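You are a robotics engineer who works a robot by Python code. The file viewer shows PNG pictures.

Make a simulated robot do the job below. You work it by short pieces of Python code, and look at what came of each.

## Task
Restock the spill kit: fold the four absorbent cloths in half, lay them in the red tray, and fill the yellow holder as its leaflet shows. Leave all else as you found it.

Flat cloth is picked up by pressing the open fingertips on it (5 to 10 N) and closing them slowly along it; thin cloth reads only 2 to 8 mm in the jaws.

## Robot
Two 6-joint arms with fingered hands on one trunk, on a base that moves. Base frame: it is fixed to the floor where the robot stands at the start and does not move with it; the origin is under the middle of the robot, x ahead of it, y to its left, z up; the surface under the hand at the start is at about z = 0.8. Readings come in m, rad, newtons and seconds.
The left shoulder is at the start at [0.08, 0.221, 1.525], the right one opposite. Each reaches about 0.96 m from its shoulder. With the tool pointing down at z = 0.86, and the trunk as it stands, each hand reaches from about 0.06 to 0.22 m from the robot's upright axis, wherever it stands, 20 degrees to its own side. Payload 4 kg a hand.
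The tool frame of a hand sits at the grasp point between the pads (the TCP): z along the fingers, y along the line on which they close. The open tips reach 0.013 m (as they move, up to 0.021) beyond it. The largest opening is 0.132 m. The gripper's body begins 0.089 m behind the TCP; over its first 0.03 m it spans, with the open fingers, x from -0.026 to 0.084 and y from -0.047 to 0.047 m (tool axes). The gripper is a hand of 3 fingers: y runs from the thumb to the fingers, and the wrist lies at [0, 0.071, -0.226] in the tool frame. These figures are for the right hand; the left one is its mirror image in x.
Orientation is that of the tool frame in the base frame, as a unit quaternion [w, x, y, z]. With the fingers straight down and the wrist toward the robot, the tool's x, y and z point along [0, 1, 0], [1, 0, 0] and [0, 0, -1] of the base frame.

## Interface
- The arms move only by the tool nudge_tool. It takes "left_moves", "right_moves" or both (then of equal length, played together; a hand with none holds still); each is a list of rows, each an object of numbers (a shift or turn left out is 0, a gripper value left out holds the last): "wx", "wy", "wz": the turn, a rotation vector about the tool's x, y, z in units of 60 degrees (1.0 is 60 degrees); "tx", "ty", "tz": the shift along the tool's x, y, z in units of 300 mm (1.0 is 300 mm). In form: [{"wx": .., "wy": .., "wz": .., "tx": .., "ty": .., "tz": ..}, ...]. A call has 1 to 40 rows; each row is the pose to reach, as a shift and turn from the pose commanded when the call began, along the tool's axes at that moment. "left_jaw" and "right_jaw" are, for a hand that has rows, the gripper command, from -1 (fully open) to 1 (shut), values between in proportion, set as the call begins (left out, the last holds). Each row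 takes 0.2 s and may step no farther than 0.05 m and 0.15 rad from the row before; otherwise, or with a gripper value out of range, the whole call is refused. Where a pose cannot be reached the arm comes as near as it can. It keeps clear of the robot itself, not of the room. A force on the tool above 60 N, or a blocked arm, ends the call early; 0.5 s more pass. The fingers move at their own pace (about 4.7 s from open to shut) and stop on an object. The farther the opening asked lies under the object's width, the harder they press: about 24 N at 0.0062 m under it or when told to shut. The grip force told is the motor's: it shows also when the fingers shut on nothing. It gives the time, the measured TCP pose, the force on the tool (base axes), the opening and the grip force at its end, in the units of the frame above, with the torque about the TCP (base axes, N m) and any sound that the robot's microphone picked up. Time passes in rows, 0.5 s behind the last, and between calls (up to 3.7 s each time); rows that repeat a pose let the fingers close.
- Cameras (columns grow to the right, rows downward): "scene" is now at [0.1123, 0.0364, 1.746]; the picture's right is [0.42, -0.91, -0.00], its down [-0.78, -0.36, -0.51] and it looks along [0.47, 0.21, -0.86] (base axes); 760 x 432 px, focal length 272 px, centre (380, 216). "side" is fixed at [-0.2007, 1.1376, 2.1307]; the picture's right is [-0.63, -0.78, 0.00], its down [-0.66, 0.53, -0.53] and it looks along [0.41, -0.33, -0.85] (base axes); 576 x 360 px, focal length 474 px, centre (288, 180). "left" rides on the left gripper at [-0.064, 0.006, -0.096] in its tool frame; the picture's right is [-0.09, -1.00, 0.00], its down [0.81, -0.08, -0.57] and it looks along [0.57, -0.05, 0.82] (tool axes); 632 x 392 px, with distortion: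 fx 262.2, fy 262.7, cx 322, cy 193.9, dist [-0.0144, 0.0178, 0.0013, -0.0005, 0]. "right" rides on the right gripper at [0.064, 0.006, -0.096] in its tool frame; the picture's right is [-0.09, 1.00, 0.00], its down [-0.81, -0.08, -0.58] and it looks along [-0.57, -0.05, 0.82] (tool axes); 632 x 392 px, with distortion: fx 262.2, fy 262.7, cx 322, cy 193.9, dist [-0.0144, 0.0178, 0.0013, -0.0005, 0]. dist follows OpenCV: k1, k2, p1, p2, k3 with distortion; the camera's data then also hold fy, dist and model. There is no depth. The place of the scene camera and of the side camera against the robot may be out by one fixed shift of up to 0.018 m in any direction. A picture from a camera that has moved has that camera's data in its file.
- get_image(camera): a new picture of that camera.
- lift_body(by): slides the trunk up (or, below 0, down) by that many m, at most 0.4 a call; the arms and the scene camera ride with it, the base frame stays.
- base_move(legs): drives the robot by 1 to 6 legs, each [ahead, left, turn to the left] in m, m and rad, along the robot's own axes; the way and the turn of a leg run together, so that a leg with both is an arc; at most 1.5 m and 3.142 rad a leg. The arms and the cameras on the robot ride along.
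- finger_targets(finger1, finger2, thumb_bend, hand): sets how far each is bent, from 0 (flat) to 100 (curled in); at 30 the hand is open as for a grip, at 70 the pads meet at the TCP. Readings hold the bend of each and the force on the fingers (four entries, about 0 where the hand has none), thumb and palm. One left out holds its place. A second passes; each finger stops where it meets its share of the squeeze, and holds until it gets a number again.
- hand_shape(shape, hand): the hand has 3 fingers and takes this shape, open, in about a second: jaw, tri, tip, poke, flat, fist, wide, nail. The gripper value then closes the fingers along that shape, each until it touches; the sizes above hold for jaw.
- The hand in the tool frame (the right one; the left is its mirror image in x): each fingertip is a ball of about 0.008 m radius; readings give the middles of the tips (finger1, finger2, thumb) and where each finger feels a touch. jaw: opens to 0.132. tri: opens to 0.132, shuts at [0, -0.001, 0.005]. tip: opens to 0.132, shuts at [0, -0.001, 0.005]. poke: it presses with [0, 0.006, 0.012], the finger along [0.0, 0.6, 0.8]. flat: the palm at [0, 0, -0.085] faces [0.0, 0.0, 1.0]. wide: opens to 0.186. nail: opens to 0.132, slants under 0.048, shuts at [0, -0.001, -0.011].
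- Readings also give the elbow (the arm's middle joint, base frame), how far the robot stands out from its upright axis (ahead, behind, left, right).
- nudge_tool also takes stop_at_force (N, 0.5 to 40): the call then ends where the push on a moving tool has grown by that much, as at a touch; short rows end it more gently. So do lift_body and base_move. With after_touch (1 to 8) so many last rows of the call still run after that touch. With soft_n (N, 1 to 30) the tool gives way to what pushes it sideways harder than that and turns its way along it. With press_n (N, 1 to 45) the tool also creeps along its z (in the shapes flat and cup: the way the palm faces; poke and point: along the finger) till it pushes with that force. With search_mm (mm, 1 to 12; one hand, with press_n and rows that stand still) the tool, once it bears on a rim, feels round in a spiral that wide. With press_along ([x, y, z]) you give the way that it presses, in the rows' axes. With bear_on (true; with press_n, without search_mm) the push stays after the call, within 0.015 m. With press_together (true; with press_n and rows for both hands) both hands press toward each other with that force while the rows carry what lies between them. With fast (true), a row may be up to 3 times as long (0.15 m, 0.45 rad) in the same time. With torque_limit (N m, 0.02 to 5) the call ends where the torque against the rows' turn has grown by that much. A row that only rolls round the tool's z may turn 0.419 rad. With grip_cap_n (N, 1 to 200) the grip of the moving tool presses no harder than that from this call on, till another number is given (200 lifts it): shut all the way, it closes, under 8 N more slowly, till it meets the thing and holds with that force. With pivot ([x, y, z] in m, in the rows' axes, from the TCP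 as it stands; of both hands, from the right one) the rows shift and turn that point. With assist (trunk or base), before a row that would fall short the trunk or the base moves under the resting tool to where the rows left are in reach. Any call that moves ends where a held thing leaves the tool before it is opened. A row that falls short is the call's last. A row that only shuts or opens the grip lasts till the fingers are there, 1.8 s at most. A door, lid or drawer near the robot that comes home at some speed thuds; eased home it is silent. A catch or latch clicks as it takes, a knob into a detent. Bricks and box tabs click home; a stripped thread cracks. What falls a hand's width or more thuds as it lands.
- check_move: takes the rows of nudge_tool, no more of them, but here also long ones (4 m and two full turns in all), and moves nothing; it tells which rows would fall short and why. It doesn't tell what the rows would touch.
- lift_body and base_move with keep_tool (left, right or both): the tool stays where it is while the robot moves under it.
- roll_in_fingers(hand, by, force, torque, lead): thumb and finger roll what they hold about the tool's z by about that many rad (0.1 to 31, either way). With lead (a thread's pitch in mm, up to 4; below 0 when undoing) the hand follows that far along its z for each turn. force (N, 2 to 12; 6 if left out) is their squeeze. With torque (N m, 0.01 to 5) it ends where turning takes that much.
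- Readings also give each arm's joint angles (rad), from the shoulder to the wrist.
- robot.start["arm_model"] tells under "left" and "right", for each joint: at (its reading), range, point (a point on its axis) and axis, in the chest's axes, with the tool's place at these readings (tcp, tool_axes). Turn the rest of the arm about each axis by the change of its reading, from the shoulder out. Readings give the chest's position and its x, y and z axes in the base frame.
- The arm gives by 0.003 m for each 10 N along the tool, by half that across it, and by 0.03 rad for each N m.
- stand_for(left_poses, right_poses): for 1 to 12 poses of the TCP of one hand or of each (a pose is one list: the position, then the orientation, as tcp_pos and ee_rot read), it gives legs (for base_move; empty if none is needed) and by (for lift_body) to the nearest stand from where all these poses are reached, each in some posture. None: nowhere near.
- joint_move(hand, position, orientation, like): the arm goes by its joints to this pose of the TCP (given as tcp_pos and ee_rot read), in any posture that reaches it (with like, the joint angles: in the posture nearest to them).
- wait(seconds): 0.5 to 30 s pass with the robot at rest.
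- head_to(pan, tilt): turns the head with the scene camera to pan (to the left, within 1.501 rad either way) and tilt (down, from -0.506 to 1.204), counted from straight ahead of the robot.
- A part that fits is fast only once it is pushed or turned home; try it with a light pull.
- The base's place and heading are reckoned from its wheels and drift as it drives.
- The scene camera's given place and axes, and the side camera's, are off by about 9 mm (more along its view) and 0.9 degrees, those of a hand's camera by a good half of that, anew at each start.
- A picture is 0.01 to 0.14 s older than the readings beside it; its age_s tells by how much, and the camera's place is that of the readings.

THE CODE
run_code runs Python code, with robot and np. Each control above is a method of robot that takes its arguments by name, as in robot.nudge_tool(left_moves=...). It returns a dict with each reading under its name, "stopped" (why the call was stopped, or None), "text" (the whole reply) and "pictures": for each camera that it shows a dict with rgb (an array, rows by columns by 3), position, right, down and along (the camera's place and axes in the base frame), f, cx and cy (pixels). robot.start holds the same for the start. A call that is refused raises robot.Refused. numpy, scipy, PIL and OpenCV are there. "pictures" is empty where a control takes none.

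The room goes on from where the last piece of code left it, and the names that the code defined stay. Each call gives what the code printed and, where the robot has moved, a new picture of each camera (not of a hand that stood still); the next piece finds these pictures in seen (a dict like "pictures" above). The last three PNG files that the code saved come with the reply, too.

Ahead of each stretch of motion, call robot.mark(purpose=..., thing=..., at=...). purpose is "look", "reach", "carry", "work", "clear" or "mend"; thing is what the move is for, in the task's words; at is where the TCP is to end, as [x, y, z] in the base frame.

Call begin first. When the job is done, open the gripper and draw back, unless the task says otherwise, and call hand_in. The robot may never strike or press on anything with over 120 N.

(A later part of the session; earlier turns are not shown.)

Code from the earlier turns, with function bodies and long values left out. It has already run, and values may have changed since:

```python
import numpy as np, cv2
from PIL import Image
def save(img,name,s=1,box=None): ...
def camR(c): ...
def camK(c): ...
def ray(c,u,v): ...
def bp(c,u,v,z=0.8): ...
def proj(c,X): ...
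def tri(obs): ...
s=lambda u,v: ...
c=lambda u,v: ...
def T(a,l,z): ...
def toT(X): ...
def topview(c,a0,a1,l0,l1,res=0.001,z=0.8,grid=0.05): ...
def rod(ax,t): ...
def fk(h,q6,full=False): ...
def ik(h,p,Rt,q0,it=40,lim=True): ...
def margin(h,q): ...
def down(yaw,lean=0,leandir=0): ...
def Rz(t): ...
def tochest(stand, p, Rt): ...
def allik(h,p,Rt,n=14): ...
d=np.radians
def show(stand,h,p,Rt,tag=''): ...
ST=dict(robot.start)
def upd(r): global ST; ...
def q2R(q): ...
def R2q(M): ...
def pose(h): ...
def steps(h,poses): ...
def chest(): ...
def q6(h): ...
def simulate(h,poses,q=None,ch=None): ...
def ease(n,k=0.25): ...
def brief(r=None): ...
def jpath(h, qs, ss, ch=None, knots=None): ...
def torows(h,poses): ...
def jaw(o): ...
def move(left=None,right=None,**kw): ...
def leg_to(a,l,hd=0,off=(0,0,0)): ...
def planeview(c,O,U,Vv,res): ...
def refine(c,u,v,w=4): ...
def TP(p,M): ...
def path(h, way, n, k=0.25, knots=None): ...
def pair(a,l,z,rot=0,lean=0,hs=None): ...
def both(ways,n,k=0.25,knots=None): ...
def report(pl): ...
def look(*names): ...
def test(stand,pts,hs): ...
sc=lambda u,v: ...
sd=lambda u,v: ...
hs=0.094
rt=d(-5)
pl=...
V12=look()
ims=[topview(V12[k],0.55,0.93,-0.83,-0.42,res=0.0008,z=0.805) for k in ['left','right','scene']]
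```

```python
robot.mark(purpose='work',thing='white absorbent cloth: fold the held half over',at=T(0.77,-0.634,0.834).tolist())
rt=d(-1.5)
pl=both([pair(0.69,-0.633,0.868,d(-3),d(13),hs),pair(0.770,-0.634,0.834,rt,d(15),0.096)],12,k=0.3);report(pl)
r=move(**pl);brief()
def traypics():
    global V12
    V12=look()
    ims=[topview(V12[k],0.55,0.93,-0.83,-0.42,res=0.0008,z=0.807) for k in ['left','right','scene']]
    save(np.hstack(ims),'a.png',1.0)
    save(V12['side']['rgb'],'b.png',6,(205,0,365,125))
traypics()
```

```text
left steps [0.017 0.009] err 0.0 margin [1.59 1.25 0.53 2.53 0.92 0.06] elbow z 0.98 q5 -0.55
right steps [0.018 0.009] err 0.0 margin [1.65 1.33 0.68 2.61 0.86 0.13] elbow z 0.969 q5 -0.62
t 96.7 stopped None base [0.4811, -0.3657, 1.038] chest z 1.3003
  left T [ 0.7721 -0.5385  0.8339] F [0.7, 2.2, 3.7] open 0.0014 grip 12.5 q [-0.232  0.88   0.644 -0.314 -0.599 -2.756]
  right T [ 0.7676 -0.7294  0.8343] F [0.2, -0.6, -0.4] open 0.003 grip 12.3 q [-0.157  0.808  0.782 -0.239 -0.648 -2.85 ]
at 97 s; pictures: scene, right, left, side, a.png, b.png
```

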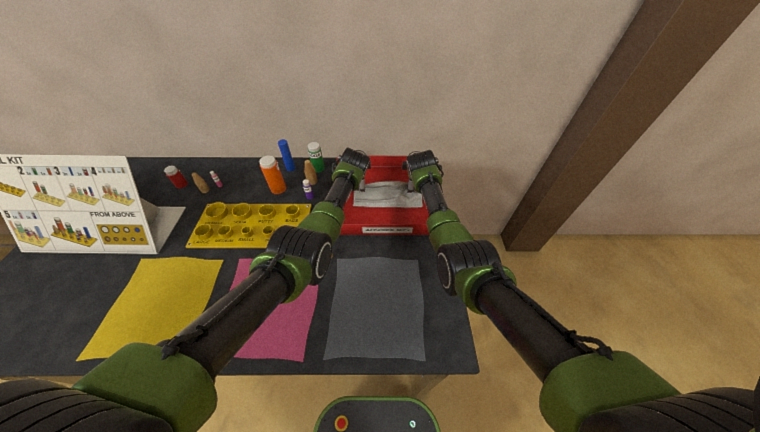

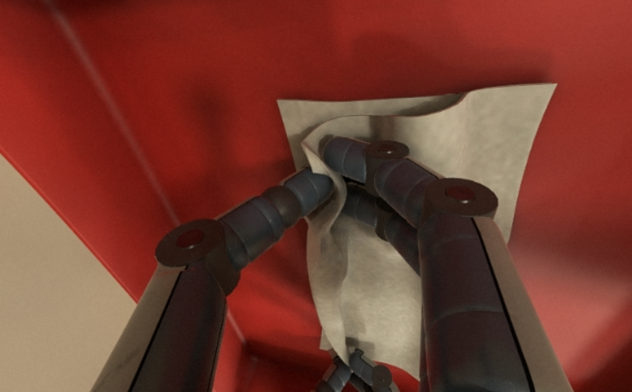

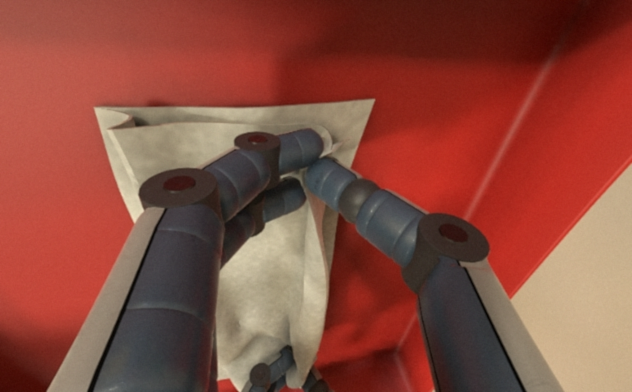

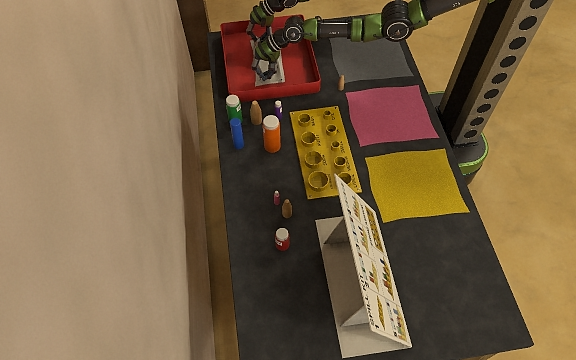

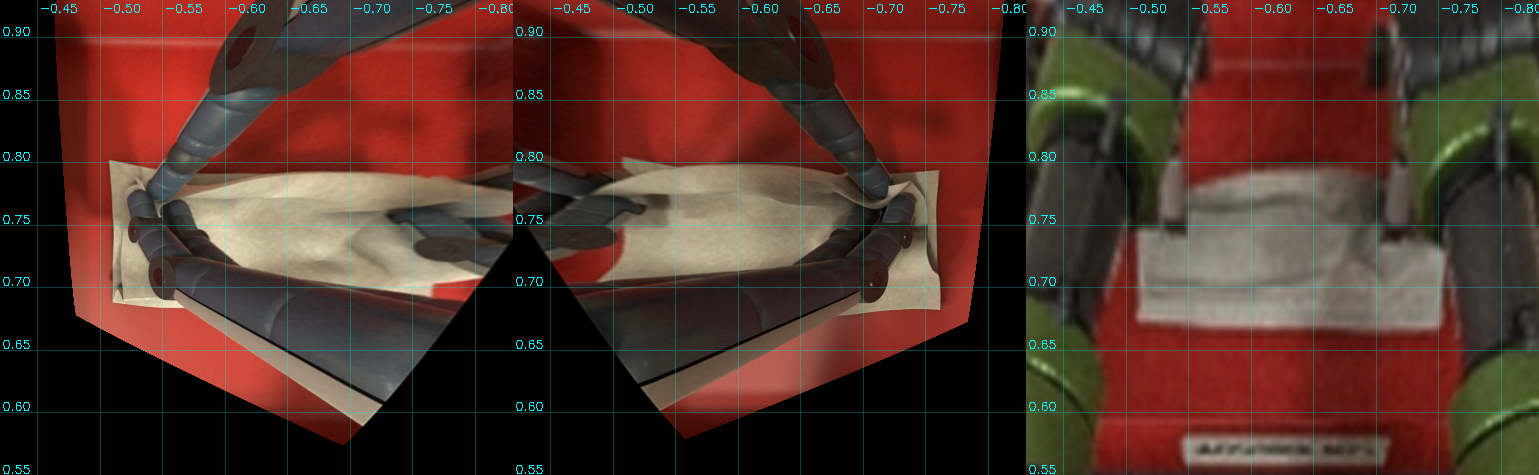

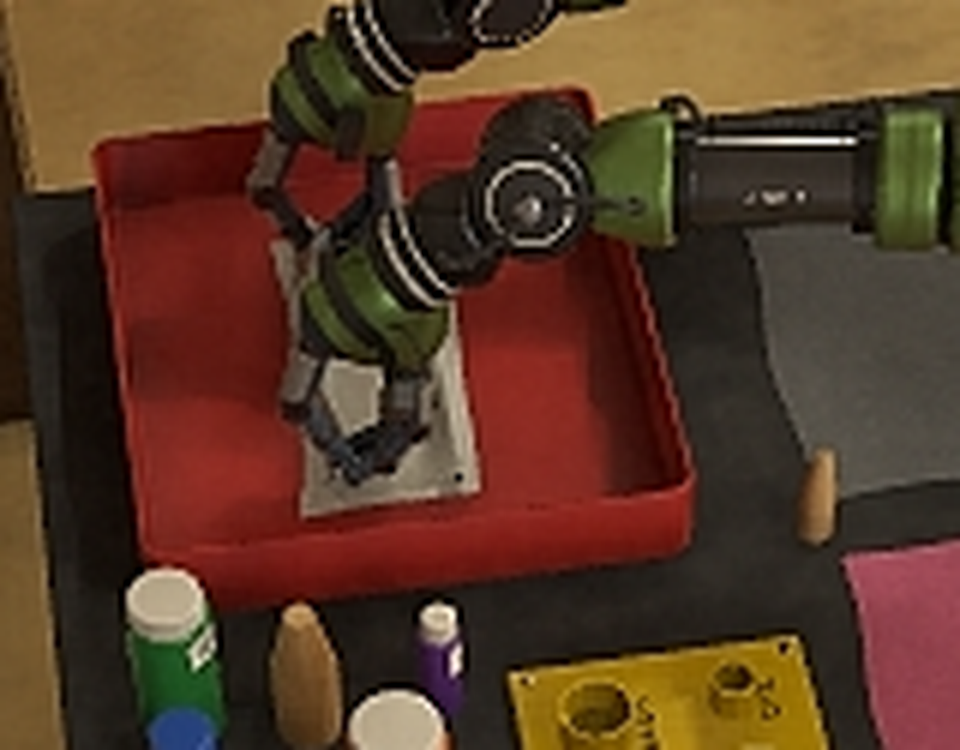

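```python
a_=Image.fromarray(V12['right']['rgb']).crop((270,70,570,260)).resize((1500,950),Image.LANCZOS)
b_=Image.fromarray(V12['left']['rgb']).crop((80,80,380,270)).resize((1500,950),Image.LANCZOS)
a_.save('a.png');b_.save('b.png')
```

```text
at 97 s; pictures: a.png, b.png
```

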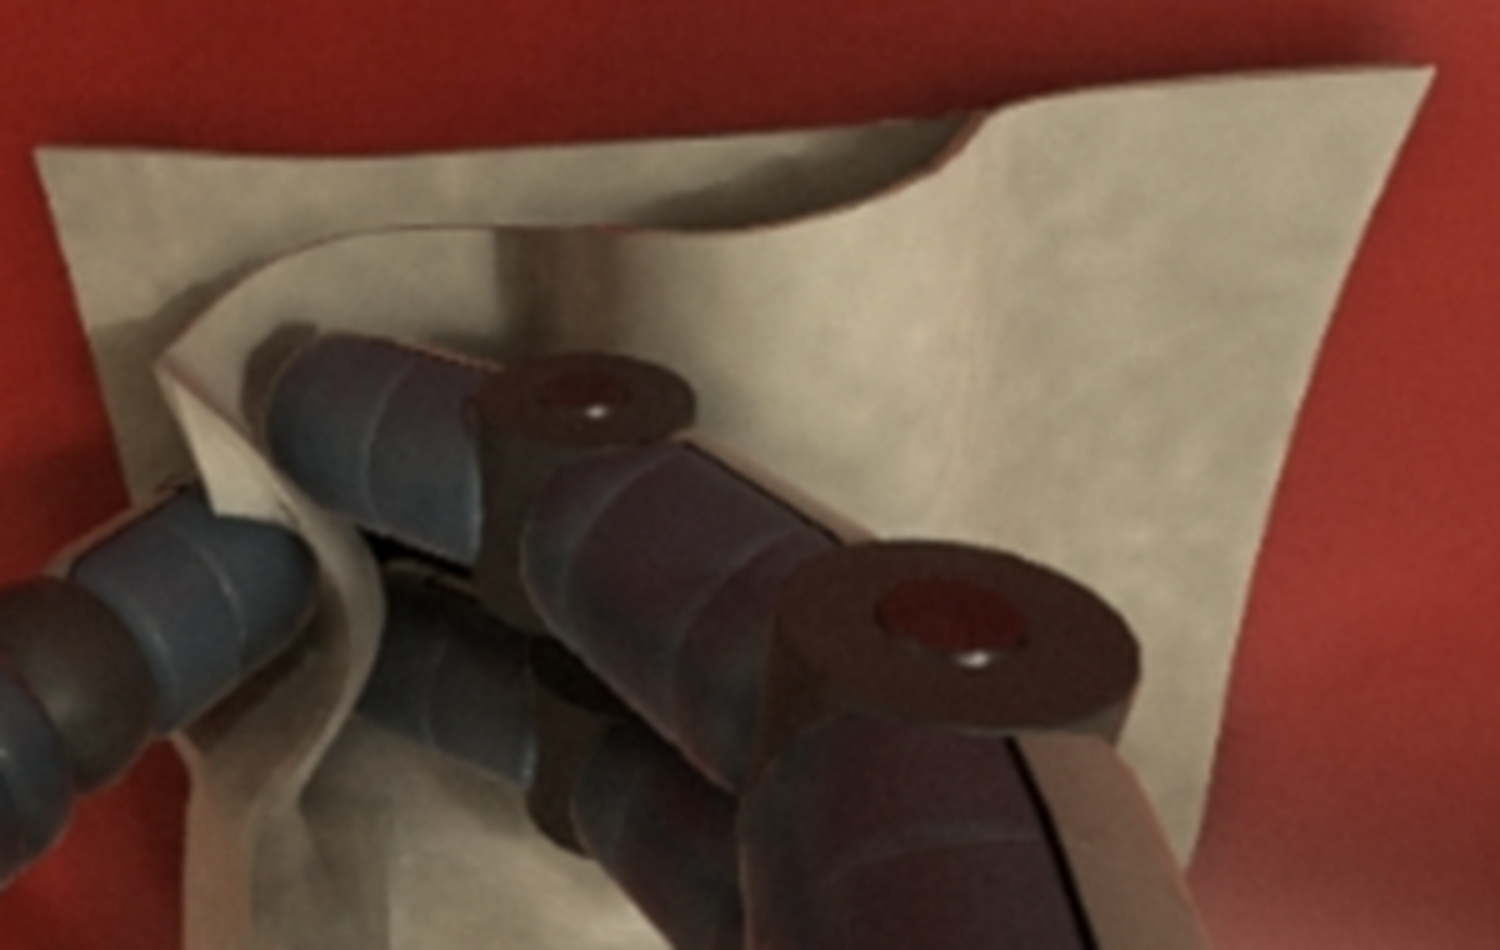

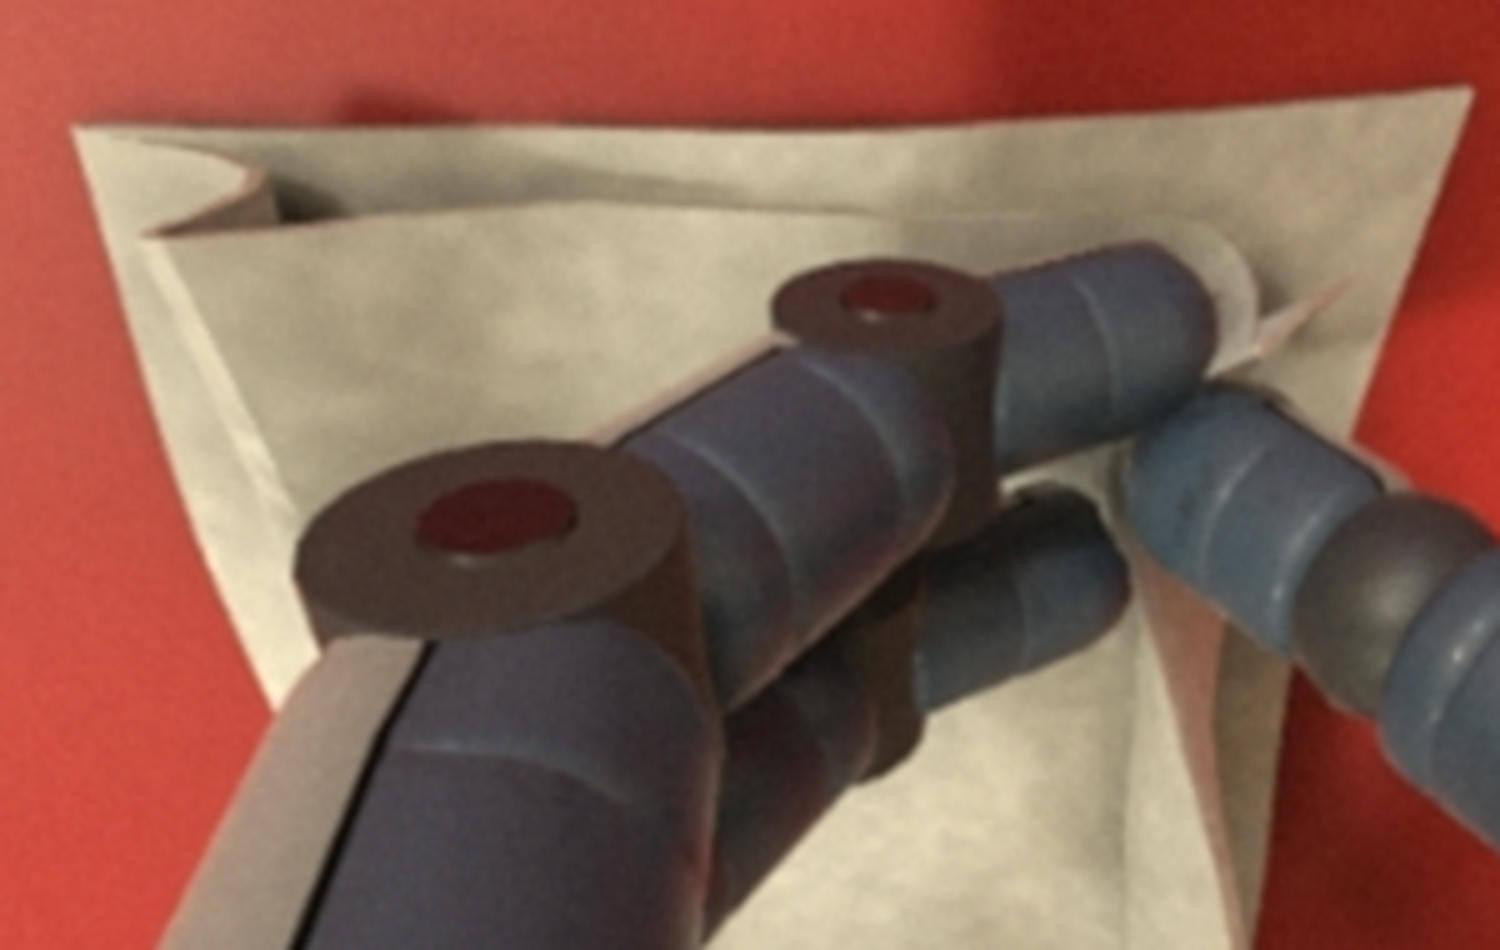

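```python
robot.mark(purpose='mend',thing='white absorbent cloth: pull the tuck out of the fold',at=T(0.628,-0.634,0.893).tolist())
rt=d(-1.2)
pl=both([pair(0.748,-0.634,0.905,rt,d(15),hs),pair(0.69,-0.634,0.936,rt,d(15),hs),pair(0.643,-0.634,0.921,rt,d(15),hs),pair(0.626,-0.634,0.893,rt,d(14),hs)],14,k=0.25);report(pl)
r=move(**pl);brief();traypics()
```

```text
left steps [0.022 0.008] err 0.0001 margin [1.57 1.26 0.58 2.55 0.87 0.12] elbow z 0.979 q5 -0.59
right steps [0.022 0.008] err 0.0 margin [1.67 1.34 0.72 2.62 0.86 0.05] elbow z 0.972 q5 -0.65
t 101.6 stopped None base [0.4811, -0.3657, 1.038] chest z 1.3003
  left T [ 0.6283 -0.5388  0.8927] F [0.7, 1.0, 3.3] open 0.0014 grip 11.2 q [-0.297  0.442  1.592 -0.25  -1.115 -2.862]
  right T [ 0.6238 -0.7285  0.8928] F [0.6, -1.1, -0.2] open 0.0028 grip 11.8 q [-0.201  0.403  1.653 -0.195 -1.129 -2.93 ]
at 102 s; pictures: scene, right, left, side, a.png, b.png
```

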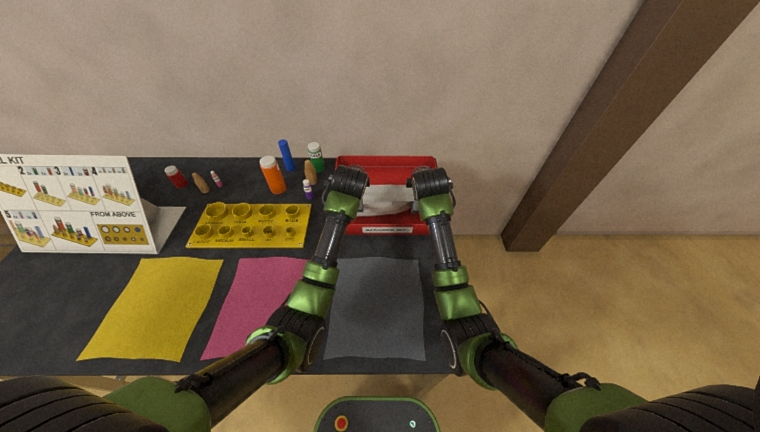

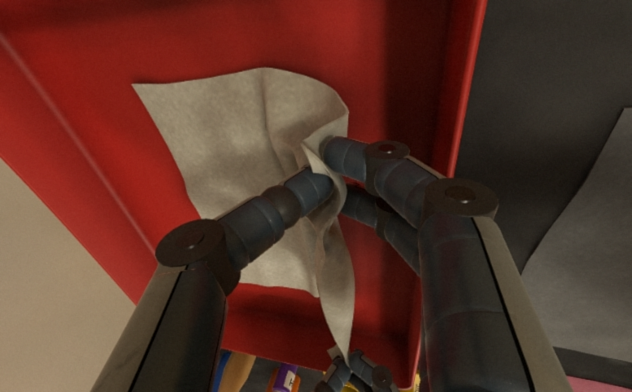

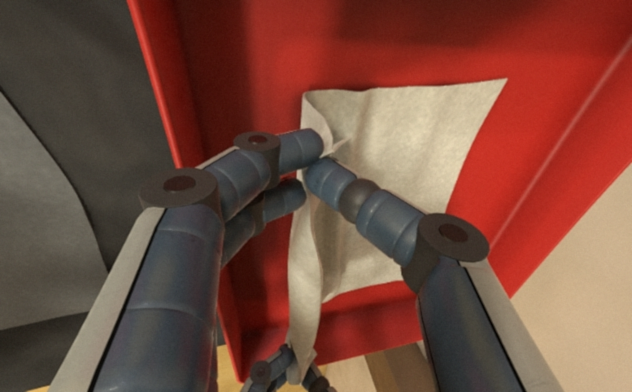

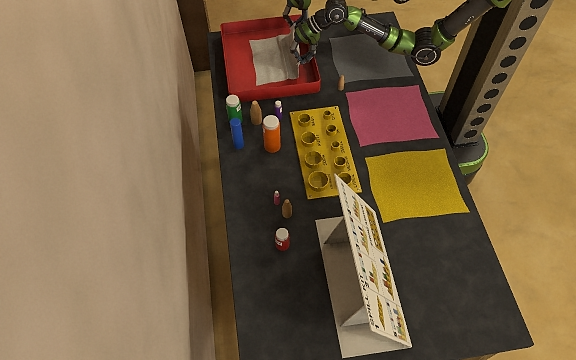

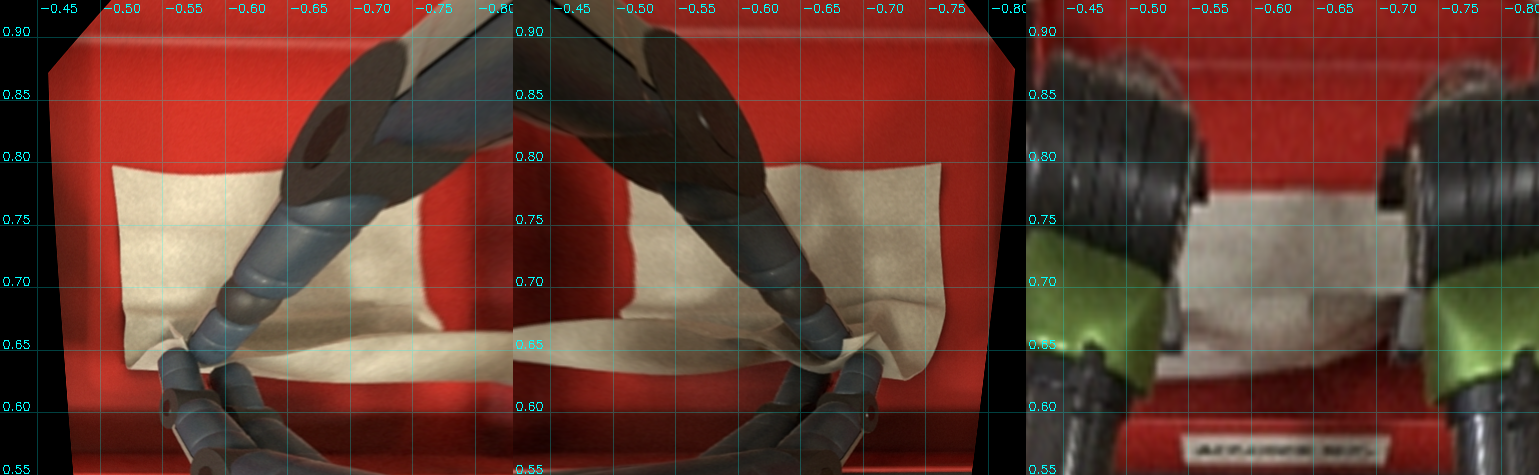

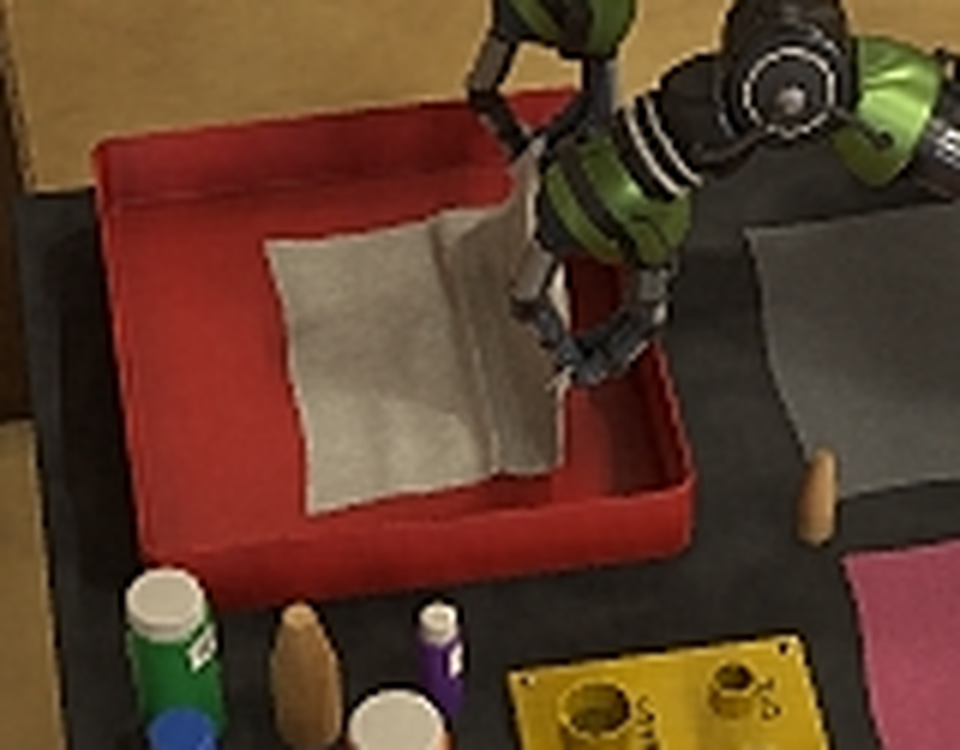

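```python
robot.mark(purpose='work',thing='white absorbent cloth: fold the held half over',at=T(0.757,-0.635,0.831).tolist())
rt=d(-0.5)
pl=both([pair(0.66,-0.635,0.898,rt,d(14),hs),pair(0.708,-0.635,0.882,rt,d(14),hs),pair(0.741,-0.635,0.853,rt,d(15),hs),pair(0.755,-0.635,0.831,rt,d(15),0.096)],13,k=0.25);report(pl)
r=move(**pl);brief();traypics()
```

```text
left steps [0.015 0.008] err 0.0 margin [1.58 1.34 0.7  2.53 0.9  0.14] elbow z 0.982 q5 -0.64
right steps [0.015 0.009] err 0.0 margin [1.67 1.39 0.8  2.65 0.89 0.05] elbow z 0.974 q5 -0.66
t 104.6 stopped None base [0.4811, -0.3657, 1.038] chest z 1.3003
  left T [ 0.7555 -0.5391  0.8301] F [0.7, 1.7, 3.9] open 0.0014 grip 11.9 q [-0.243  0.801  0.784 -0.319 -0.665 -2.747]
  right T [ 0.7548 -0.7303  0.8315] F [0.3, -1.3, -0.3] open 0.0028 grip 11.8 q [-0.155  0.749  0.883 -0.204 -0.682 -2.894]
at 105 s; pictures: scene, right, left, side, a.png, b.png
```

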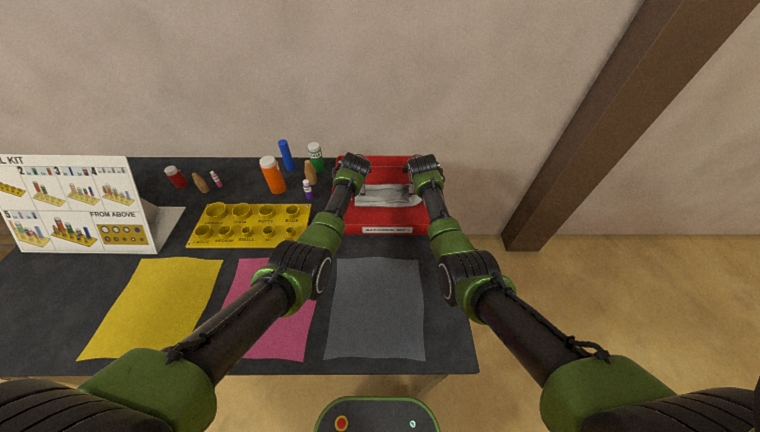

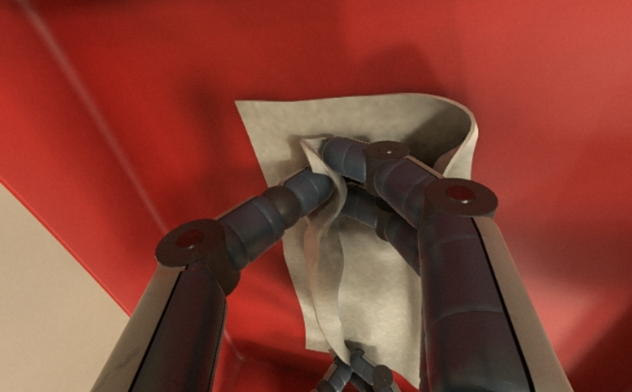

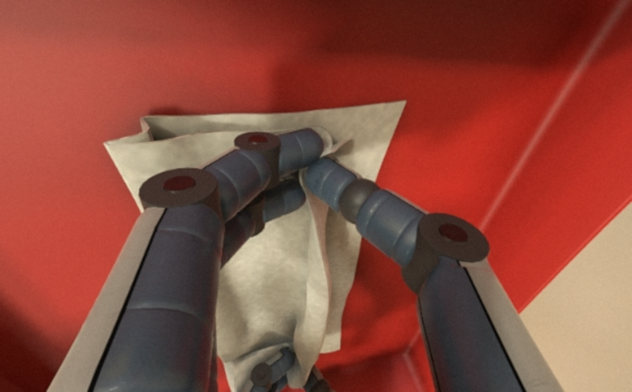

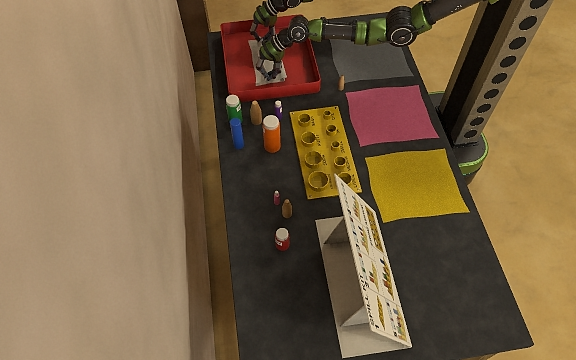

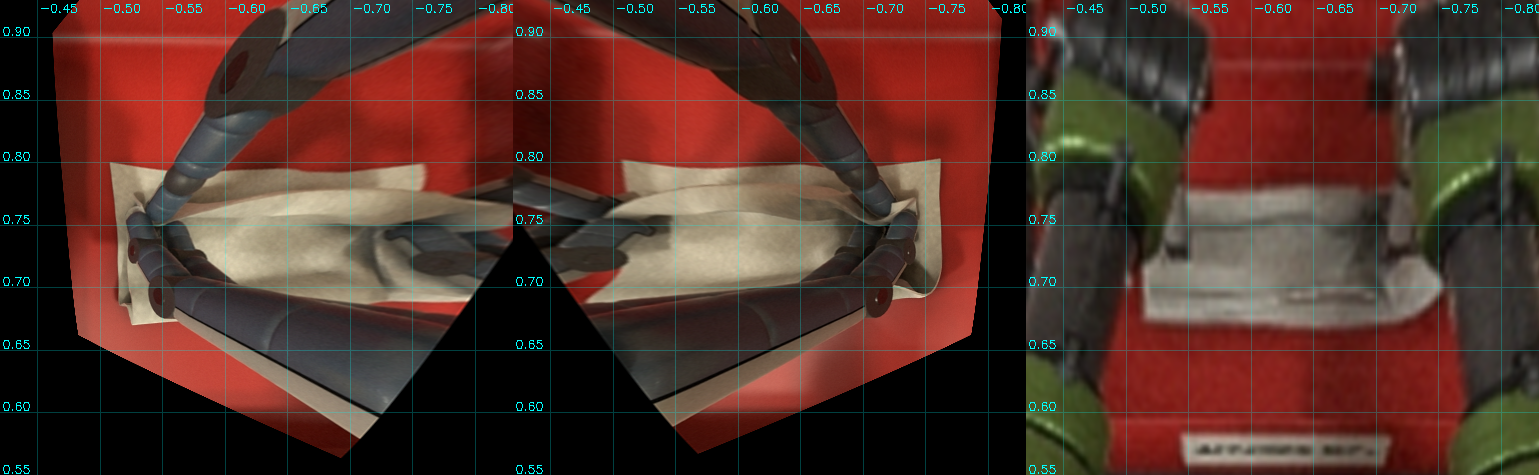

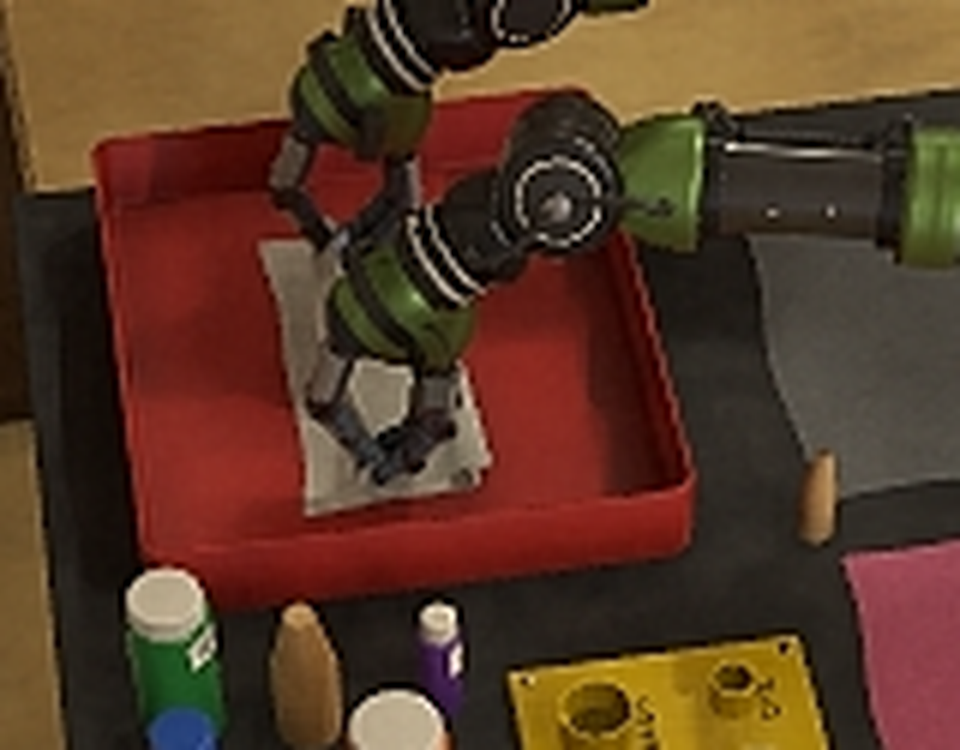

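```python
robot.mark(purpose='work',thing='white absorbent cloth: bring its edges together',at=T(0.783,-0.636,0.83).tolist())
pl=both([pair(0.783,-0.636,0.830,rt,d(15),0.097)],5,k=0.4);report(pl)
r=move(**pl);brief()
robot.mark(purpose='clear',thing='white absorbent cloth',at=T(0.70,-0.63,0.93).tolist())
hold={h:[pose(h)]*5 for h in ('left','right')}
pl=both([pair(0.778,-0.636,0.865,rt,d(15),0.098),pair(0.70,-0.63,0.935,rt,d(15),0.10)],10,k=0.3)
pl={h:hold[h]+pl[h] for h in pl};report(pl)
r=move(**pl,left_jaw=jaw(0.041),right_jaw=jaw(0.041));brief();traypics()
```

```text
left steps [0.008 0.002] err 0.0002 margin [1.63 1.08 0.18 2.36 1.38 0.27] elbow z 1.078 q5 -0.39
right steps [0.008 0.001] err 0.0 margin [1.71 1.24 0.51 2.62 1.36 0.12] elbow z 1.061 q5 -0.52
t 107.2 stopped None base [0.4811, -0.3657, 1.038] chest z 1.3003
  left T [ 0.7861 -0.5399  0.8295] F [0.6, 1.3, 3.8] open 0.0014 grip 11.5 q [-0.232  1.007  0.38  -0.424 -0.471 -2.627]
  right T [ 0.7826 -0.7335  0.8295] F [0.0, -0.9, -0.2] open 0.0028 grip 11.8 q [-0.145  0.888  0.616 -0.229 -0.555 -2.866]
left steps [0.019 0.001] err 1.1368 margin [1.51 0.64 0.13 0.67 0.07 0.  ] elbow z 1.031 q5 -0.38
right steps [0.02  0.001] err 0.0001 margin [1.7  1.24 0.5  2.62 0.93 0.04] elbow z 1.02 q5 -0.52
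t 111.5 stopped None base [0.4811, -0.3657, 1.038] chest z 1.3003
  left T [ 0.6978 -0.5297  0.9354] F [1.6, 2.4, 3.5] open 0.0416 grip 0.1 q [-0.251  0.639  1.384 -0.23  -1.082 -2.889]
  right T [ 0.6981 -0.73    0.9345] F [0.1, -0.9, 0.2] open 0.0416 grip 0.0 q [-0.168  0.618  1.421 -0.15  -1.086 -2.969]
at 112 s; pictures: scene, right, left, side, a.png, b.png
```

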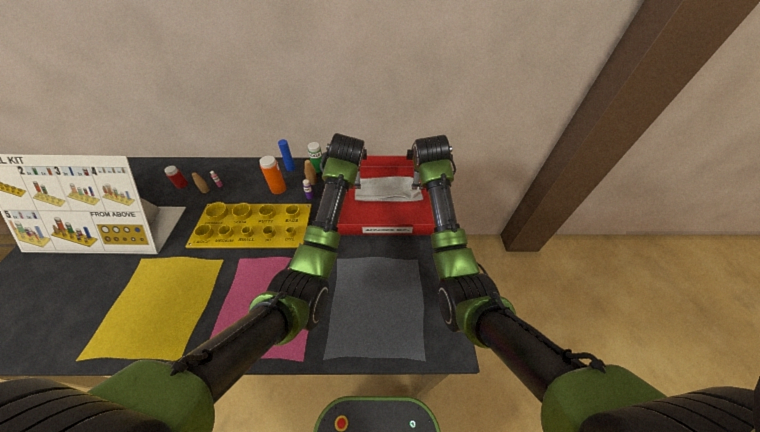

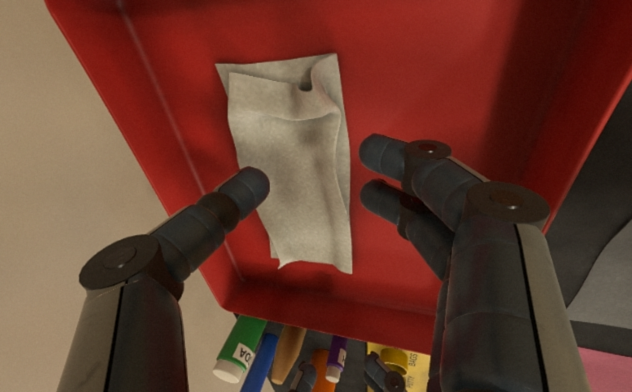

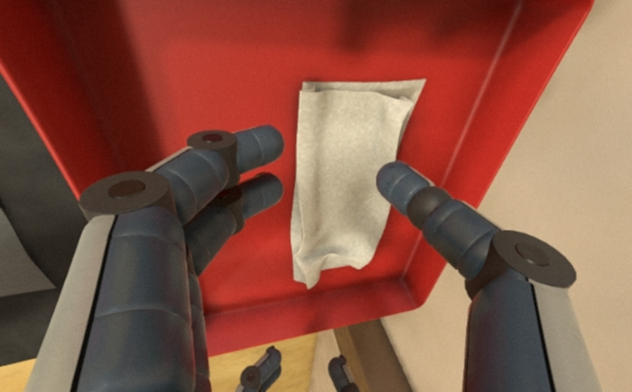

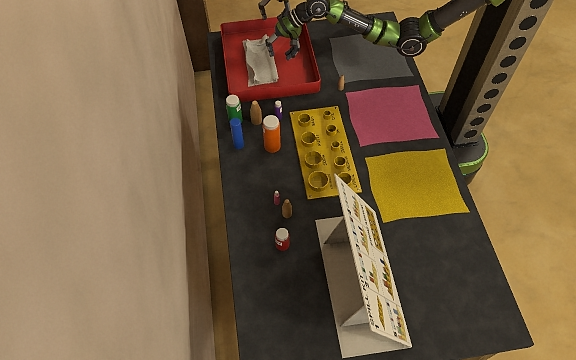

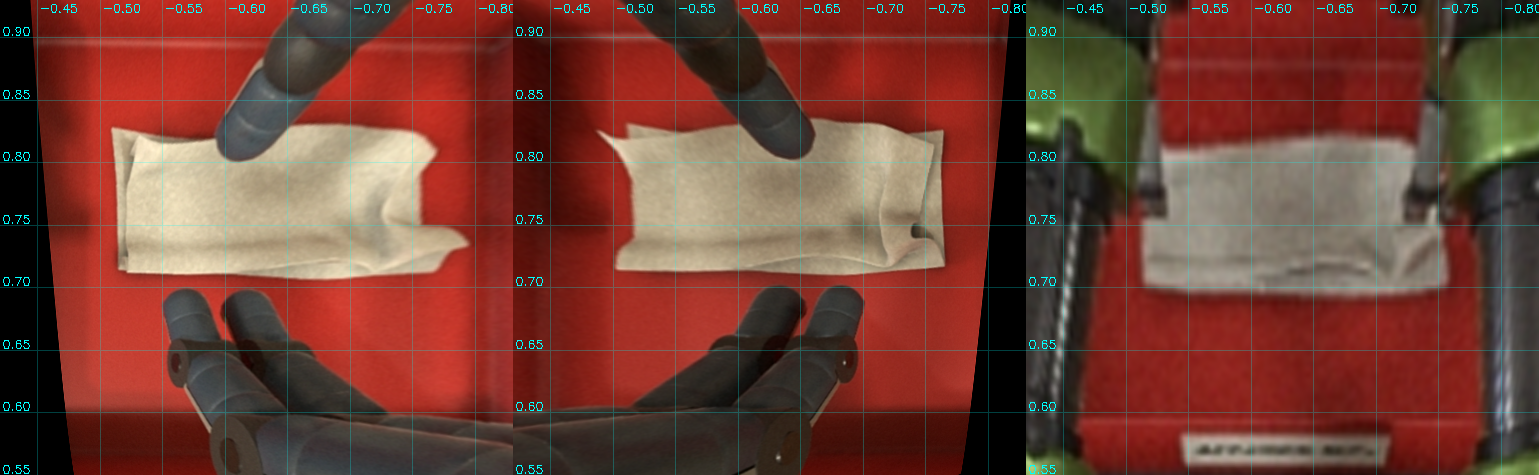

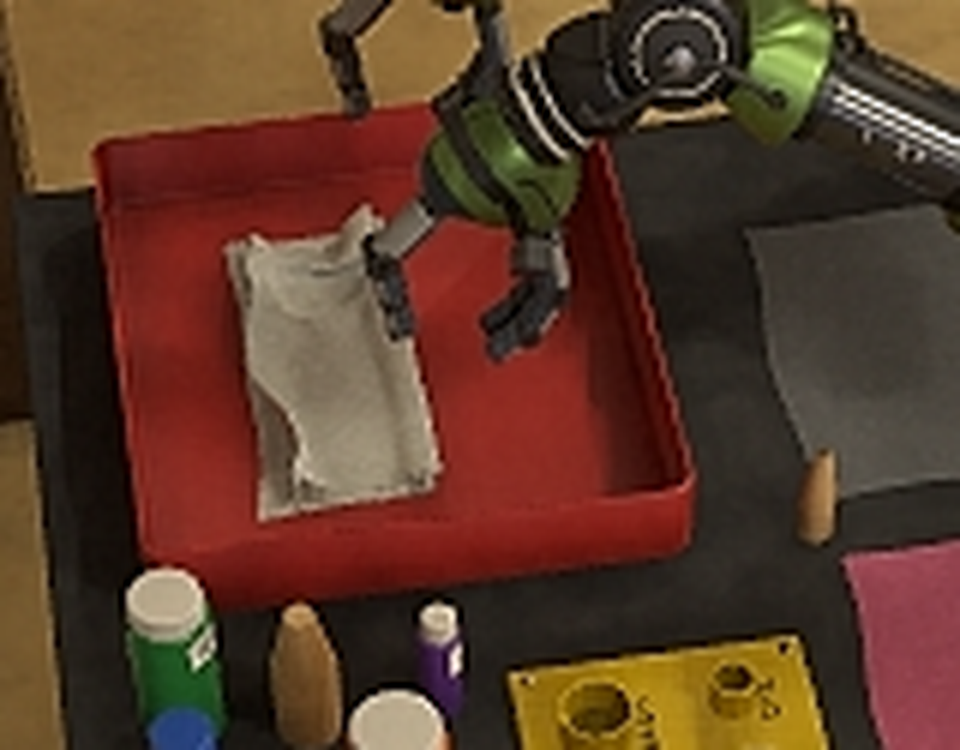

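```python
WHITE=V12
def corners(c,guess,z=0.802):
    out=[]
    for a,l in guess:
        u,v=proj(c,T(a,l,z))[0];out.append(toT(bp(c,*refine(c,u,v,4),z))[:2])
    return np.array(out)
g=corners(V12['scene'],[(0.467,-0.47),(0.463,-0.717),(0.19,-0.462),(0.187,-0.712)]);print(g,g.mean(0))
ca,cl=g.mean(0)+[0.008,0]
HS=0.088
robot.mark(purpose='reach',thing='grey absorbent cloth',at=T(ca,cl,0.815).tolist())
pl=both([pair(0.52,cl-0.01,0.945,d(-0.5),d(8),0.092),pair(ca,cl,0.91,d(-0.5),0,HS)],15,k=0.3);report(pl)
r=move(**pl);brief()
def clothpics(l,z=0.802):
    global V
    V=look()
    ims=[topview(V[k],0.15,0.53,l-0.17,l+0.17,res=0.0007,z=z) for k in ['left','right','scene']]
    save(np.hstack(ims),'a.png',1.1)
clothpics(cl)
```

```text
[[ 0.4669 -0.4714]
 [ 0.4626 -0.7174]
 [ 0.1906 -0.4632]
 [ 0.1863 -0.7121]] [ 0.3266 -0.591 ]
left steps [0.032 0.024] err 0.0001 margin [1.44 1.09 0.16 2.59 0.32 0.07] elbow z 0.924 q5 -1.09
right steps [0.033 0.024] err 0.0001 margin [1.35 1.12 0.19 2.54 0.3  0.04] elbow z 0.924 q5 -1.1
t 115.1 stopped None base [0.4811, -0.3657, 1.038] chest z 1.3003
  left T [ 0.3356 -0.5039  0.91  ] F [0.7, 1.2, 2.7] open 0.0416 grip 0.0 q [-0.442 -0.068  2.414 -0.281 -1.688 -2.831]
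  right T [ 0.3344 -0.6771  0.9106] F [-0.1, -0.5, -0.1] open 0.0416 grip 0.0 q [-0.524 -0.037  2.382 -0.335 -1.705 -2.768]
at 115 s; pictures: scene, right, left, side, a.png
```

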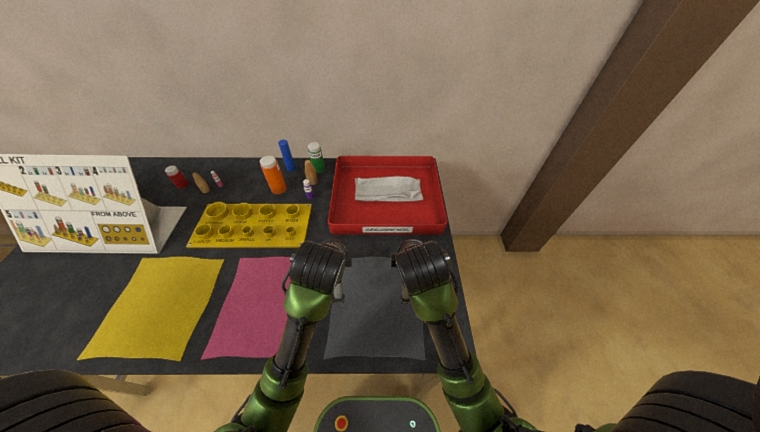

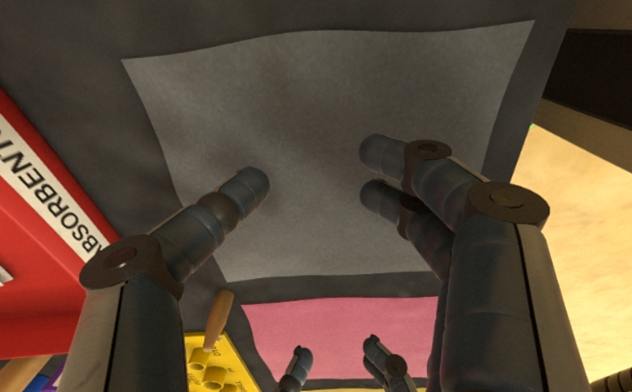

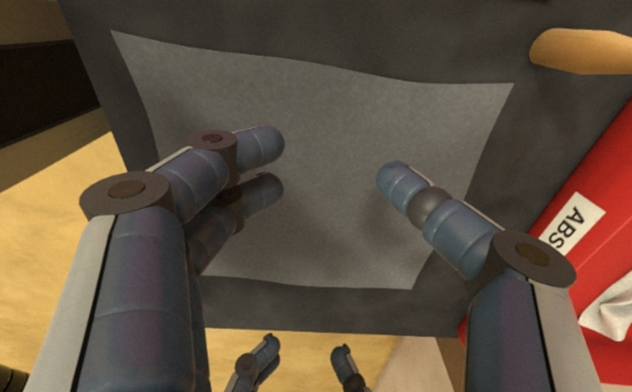

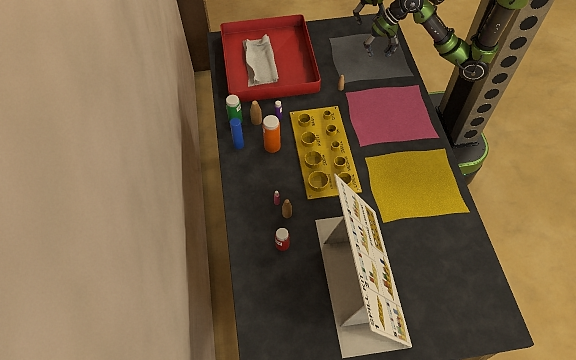

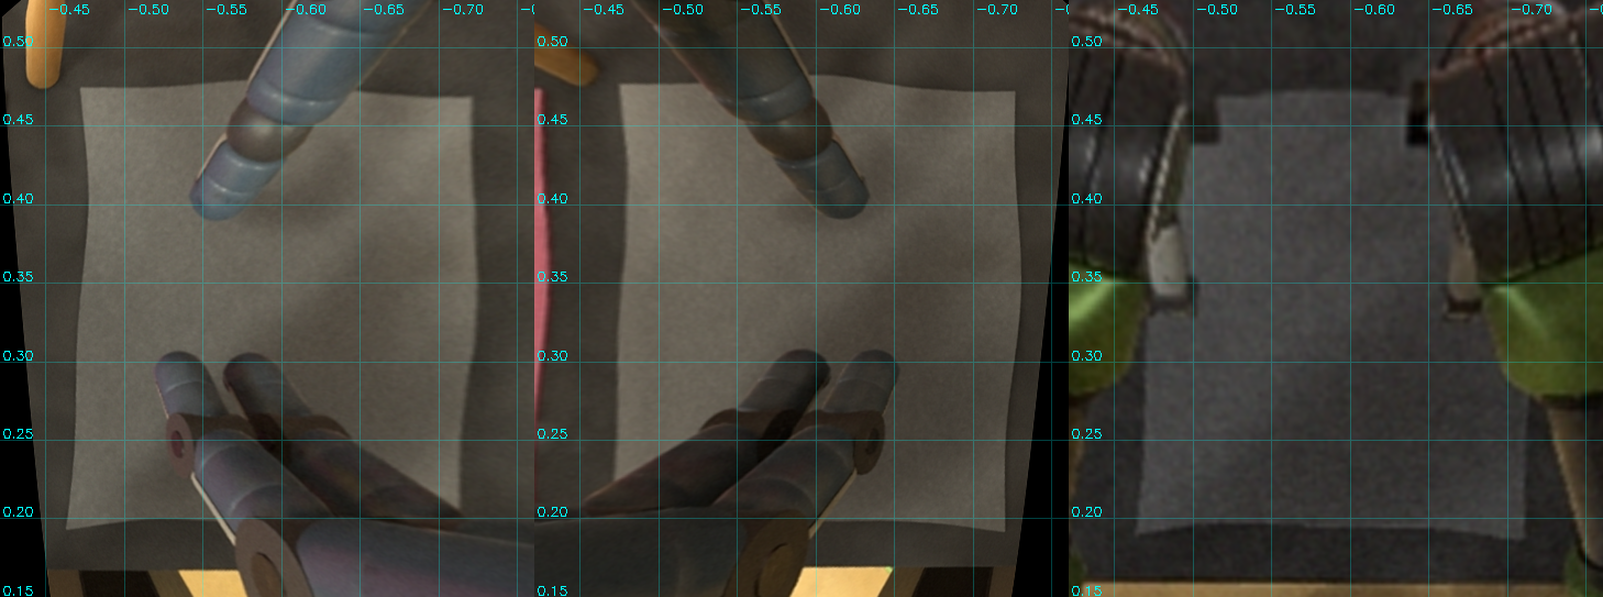

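```python
ca,cl,cr=0.3345,-0.598,d(-0.7)
F0={h:ST[h+'_ft_force'][2] for h in ('left','right')}
pl=both([pair(ca,cl,0.84,cr),pair(ca,cl,0.8143,cr)],9,k=0.45);report(pl)
r=move(**pl);brief();print({h:round(ST[h+'_ft_force'][2]-F0[h],1) for h in F0},r['left_ft_torque'],r['right_ft_torque'])
```

```text
left steps [0.016 0.001] err 0.0001 margin [1.42 0.96 0.17 2.58 0.34 0.17] elbow z 0.924 q5 -1.38
right steps [0.016 0.001] err 0.0001 margin [1.35 0.97 0.2  2.53 0.32 0.24] elbow z 0.924 q5 -1.4
t 117.2 stopped None base [0.4811, -0.3657, 1.038] chest z 1.3004
  left T [ 0.3353 -0.5099  0.8151] F [0.0, 0.6, 5.3] open 0.0416 grip 0.1 q [-0.459 -0.199  2.225 -0.293 -1.388 -2.726]
  right T [ 0.333  -0.6858  0.8153] F [-0.2, -1.2, 2.0] open 0.0416 grip 0.0 q [-0.497 -0.187  2.213 -0.321 -1.403 -2.688]
{'left': 2.6, 'right': 2.1} [-0.22, 0.04, -0.01] [0.13, -0.01, 0.02]
at 117 s; pictures: scene, right, left, side
```

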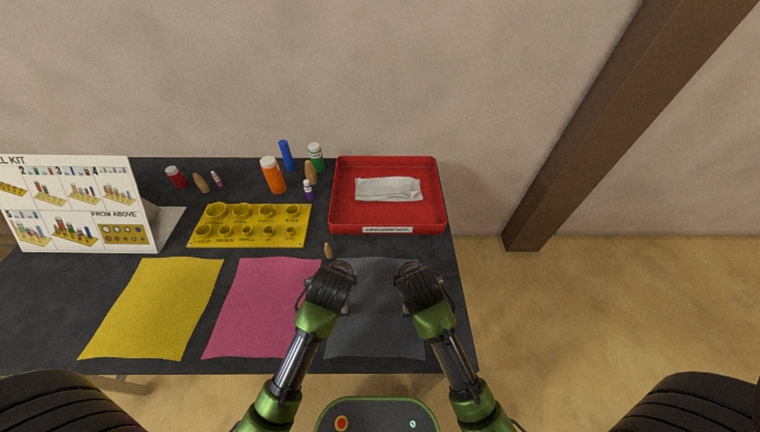

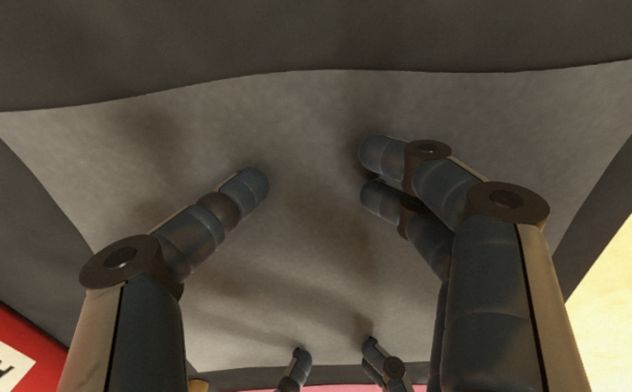

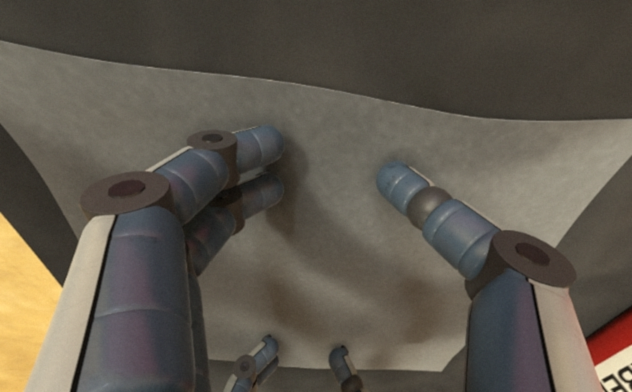

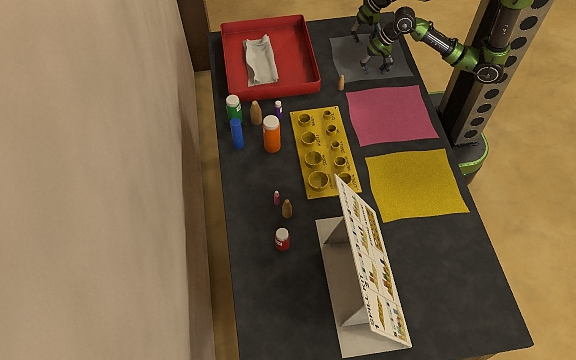

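```python
def pinch(F=5.0,n=9):
    rows={}
    for h in ('left','right'):
        dz=np.clip((F-(ST[h+'_ft_force'][2]-F0[h]))/3300,-0.001,0.0016)
        rows[h+'_moves']=[dict(tz=float(dz/0.3),wx=-1/60)]*n
    r=upd(robot.nudge_tool(**rows,left_jaw=1,right_jaw=1,grip_cap_n=12));brief();print(r['left_fingertips'],r['right_fingertips'])
    global V
    V=look()
    save(np.hstack([V['right']['rgb'][20:390,170:470],V['left']['rgb'][20:390,170:470]]),'b.png',2.7)
robot.mark(purpose='work',thing='grey absorbent cloth: pinch its midline to fold it',at=T(ca,cl,0.814).tolist())
pinch();clothpics(cl)
```

```text
t 120.2 stopped stopped in row 9 (left hand): the held thing left the tool; the commanded pose is now the measured one base [0.4811, -0.3657, 1.038] chest z 1.3003
  left T [ 0.3346 -0.51    0.8163] F [-0.7, -1.3, 9.4] open 0.0 grip 0.0 q [-0.454 -0.188  2.222 -0.281 -1.408 -2.735]
  right T [ 0.332  -0.6858  0.8153] F [-0.1, -0.4, -0.4] open 0.0084 grip 12.3 q [-0.492 -0.176  2.208 -0.309 -1.421 -2.695]
[[-0.0122, 0.0021, 0.0069], [0.0123, 0.0044, 0.0066], [-0.0006, -0.0153, 0.0052]] [[0.0126, -0.0049, 0.001], [-0.0115, -0.0062, 0.0008], [0.0005, -0.0154, 0.0004]]
at 121 s; pictures: scene, right, left, side, b.png, a.png
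```

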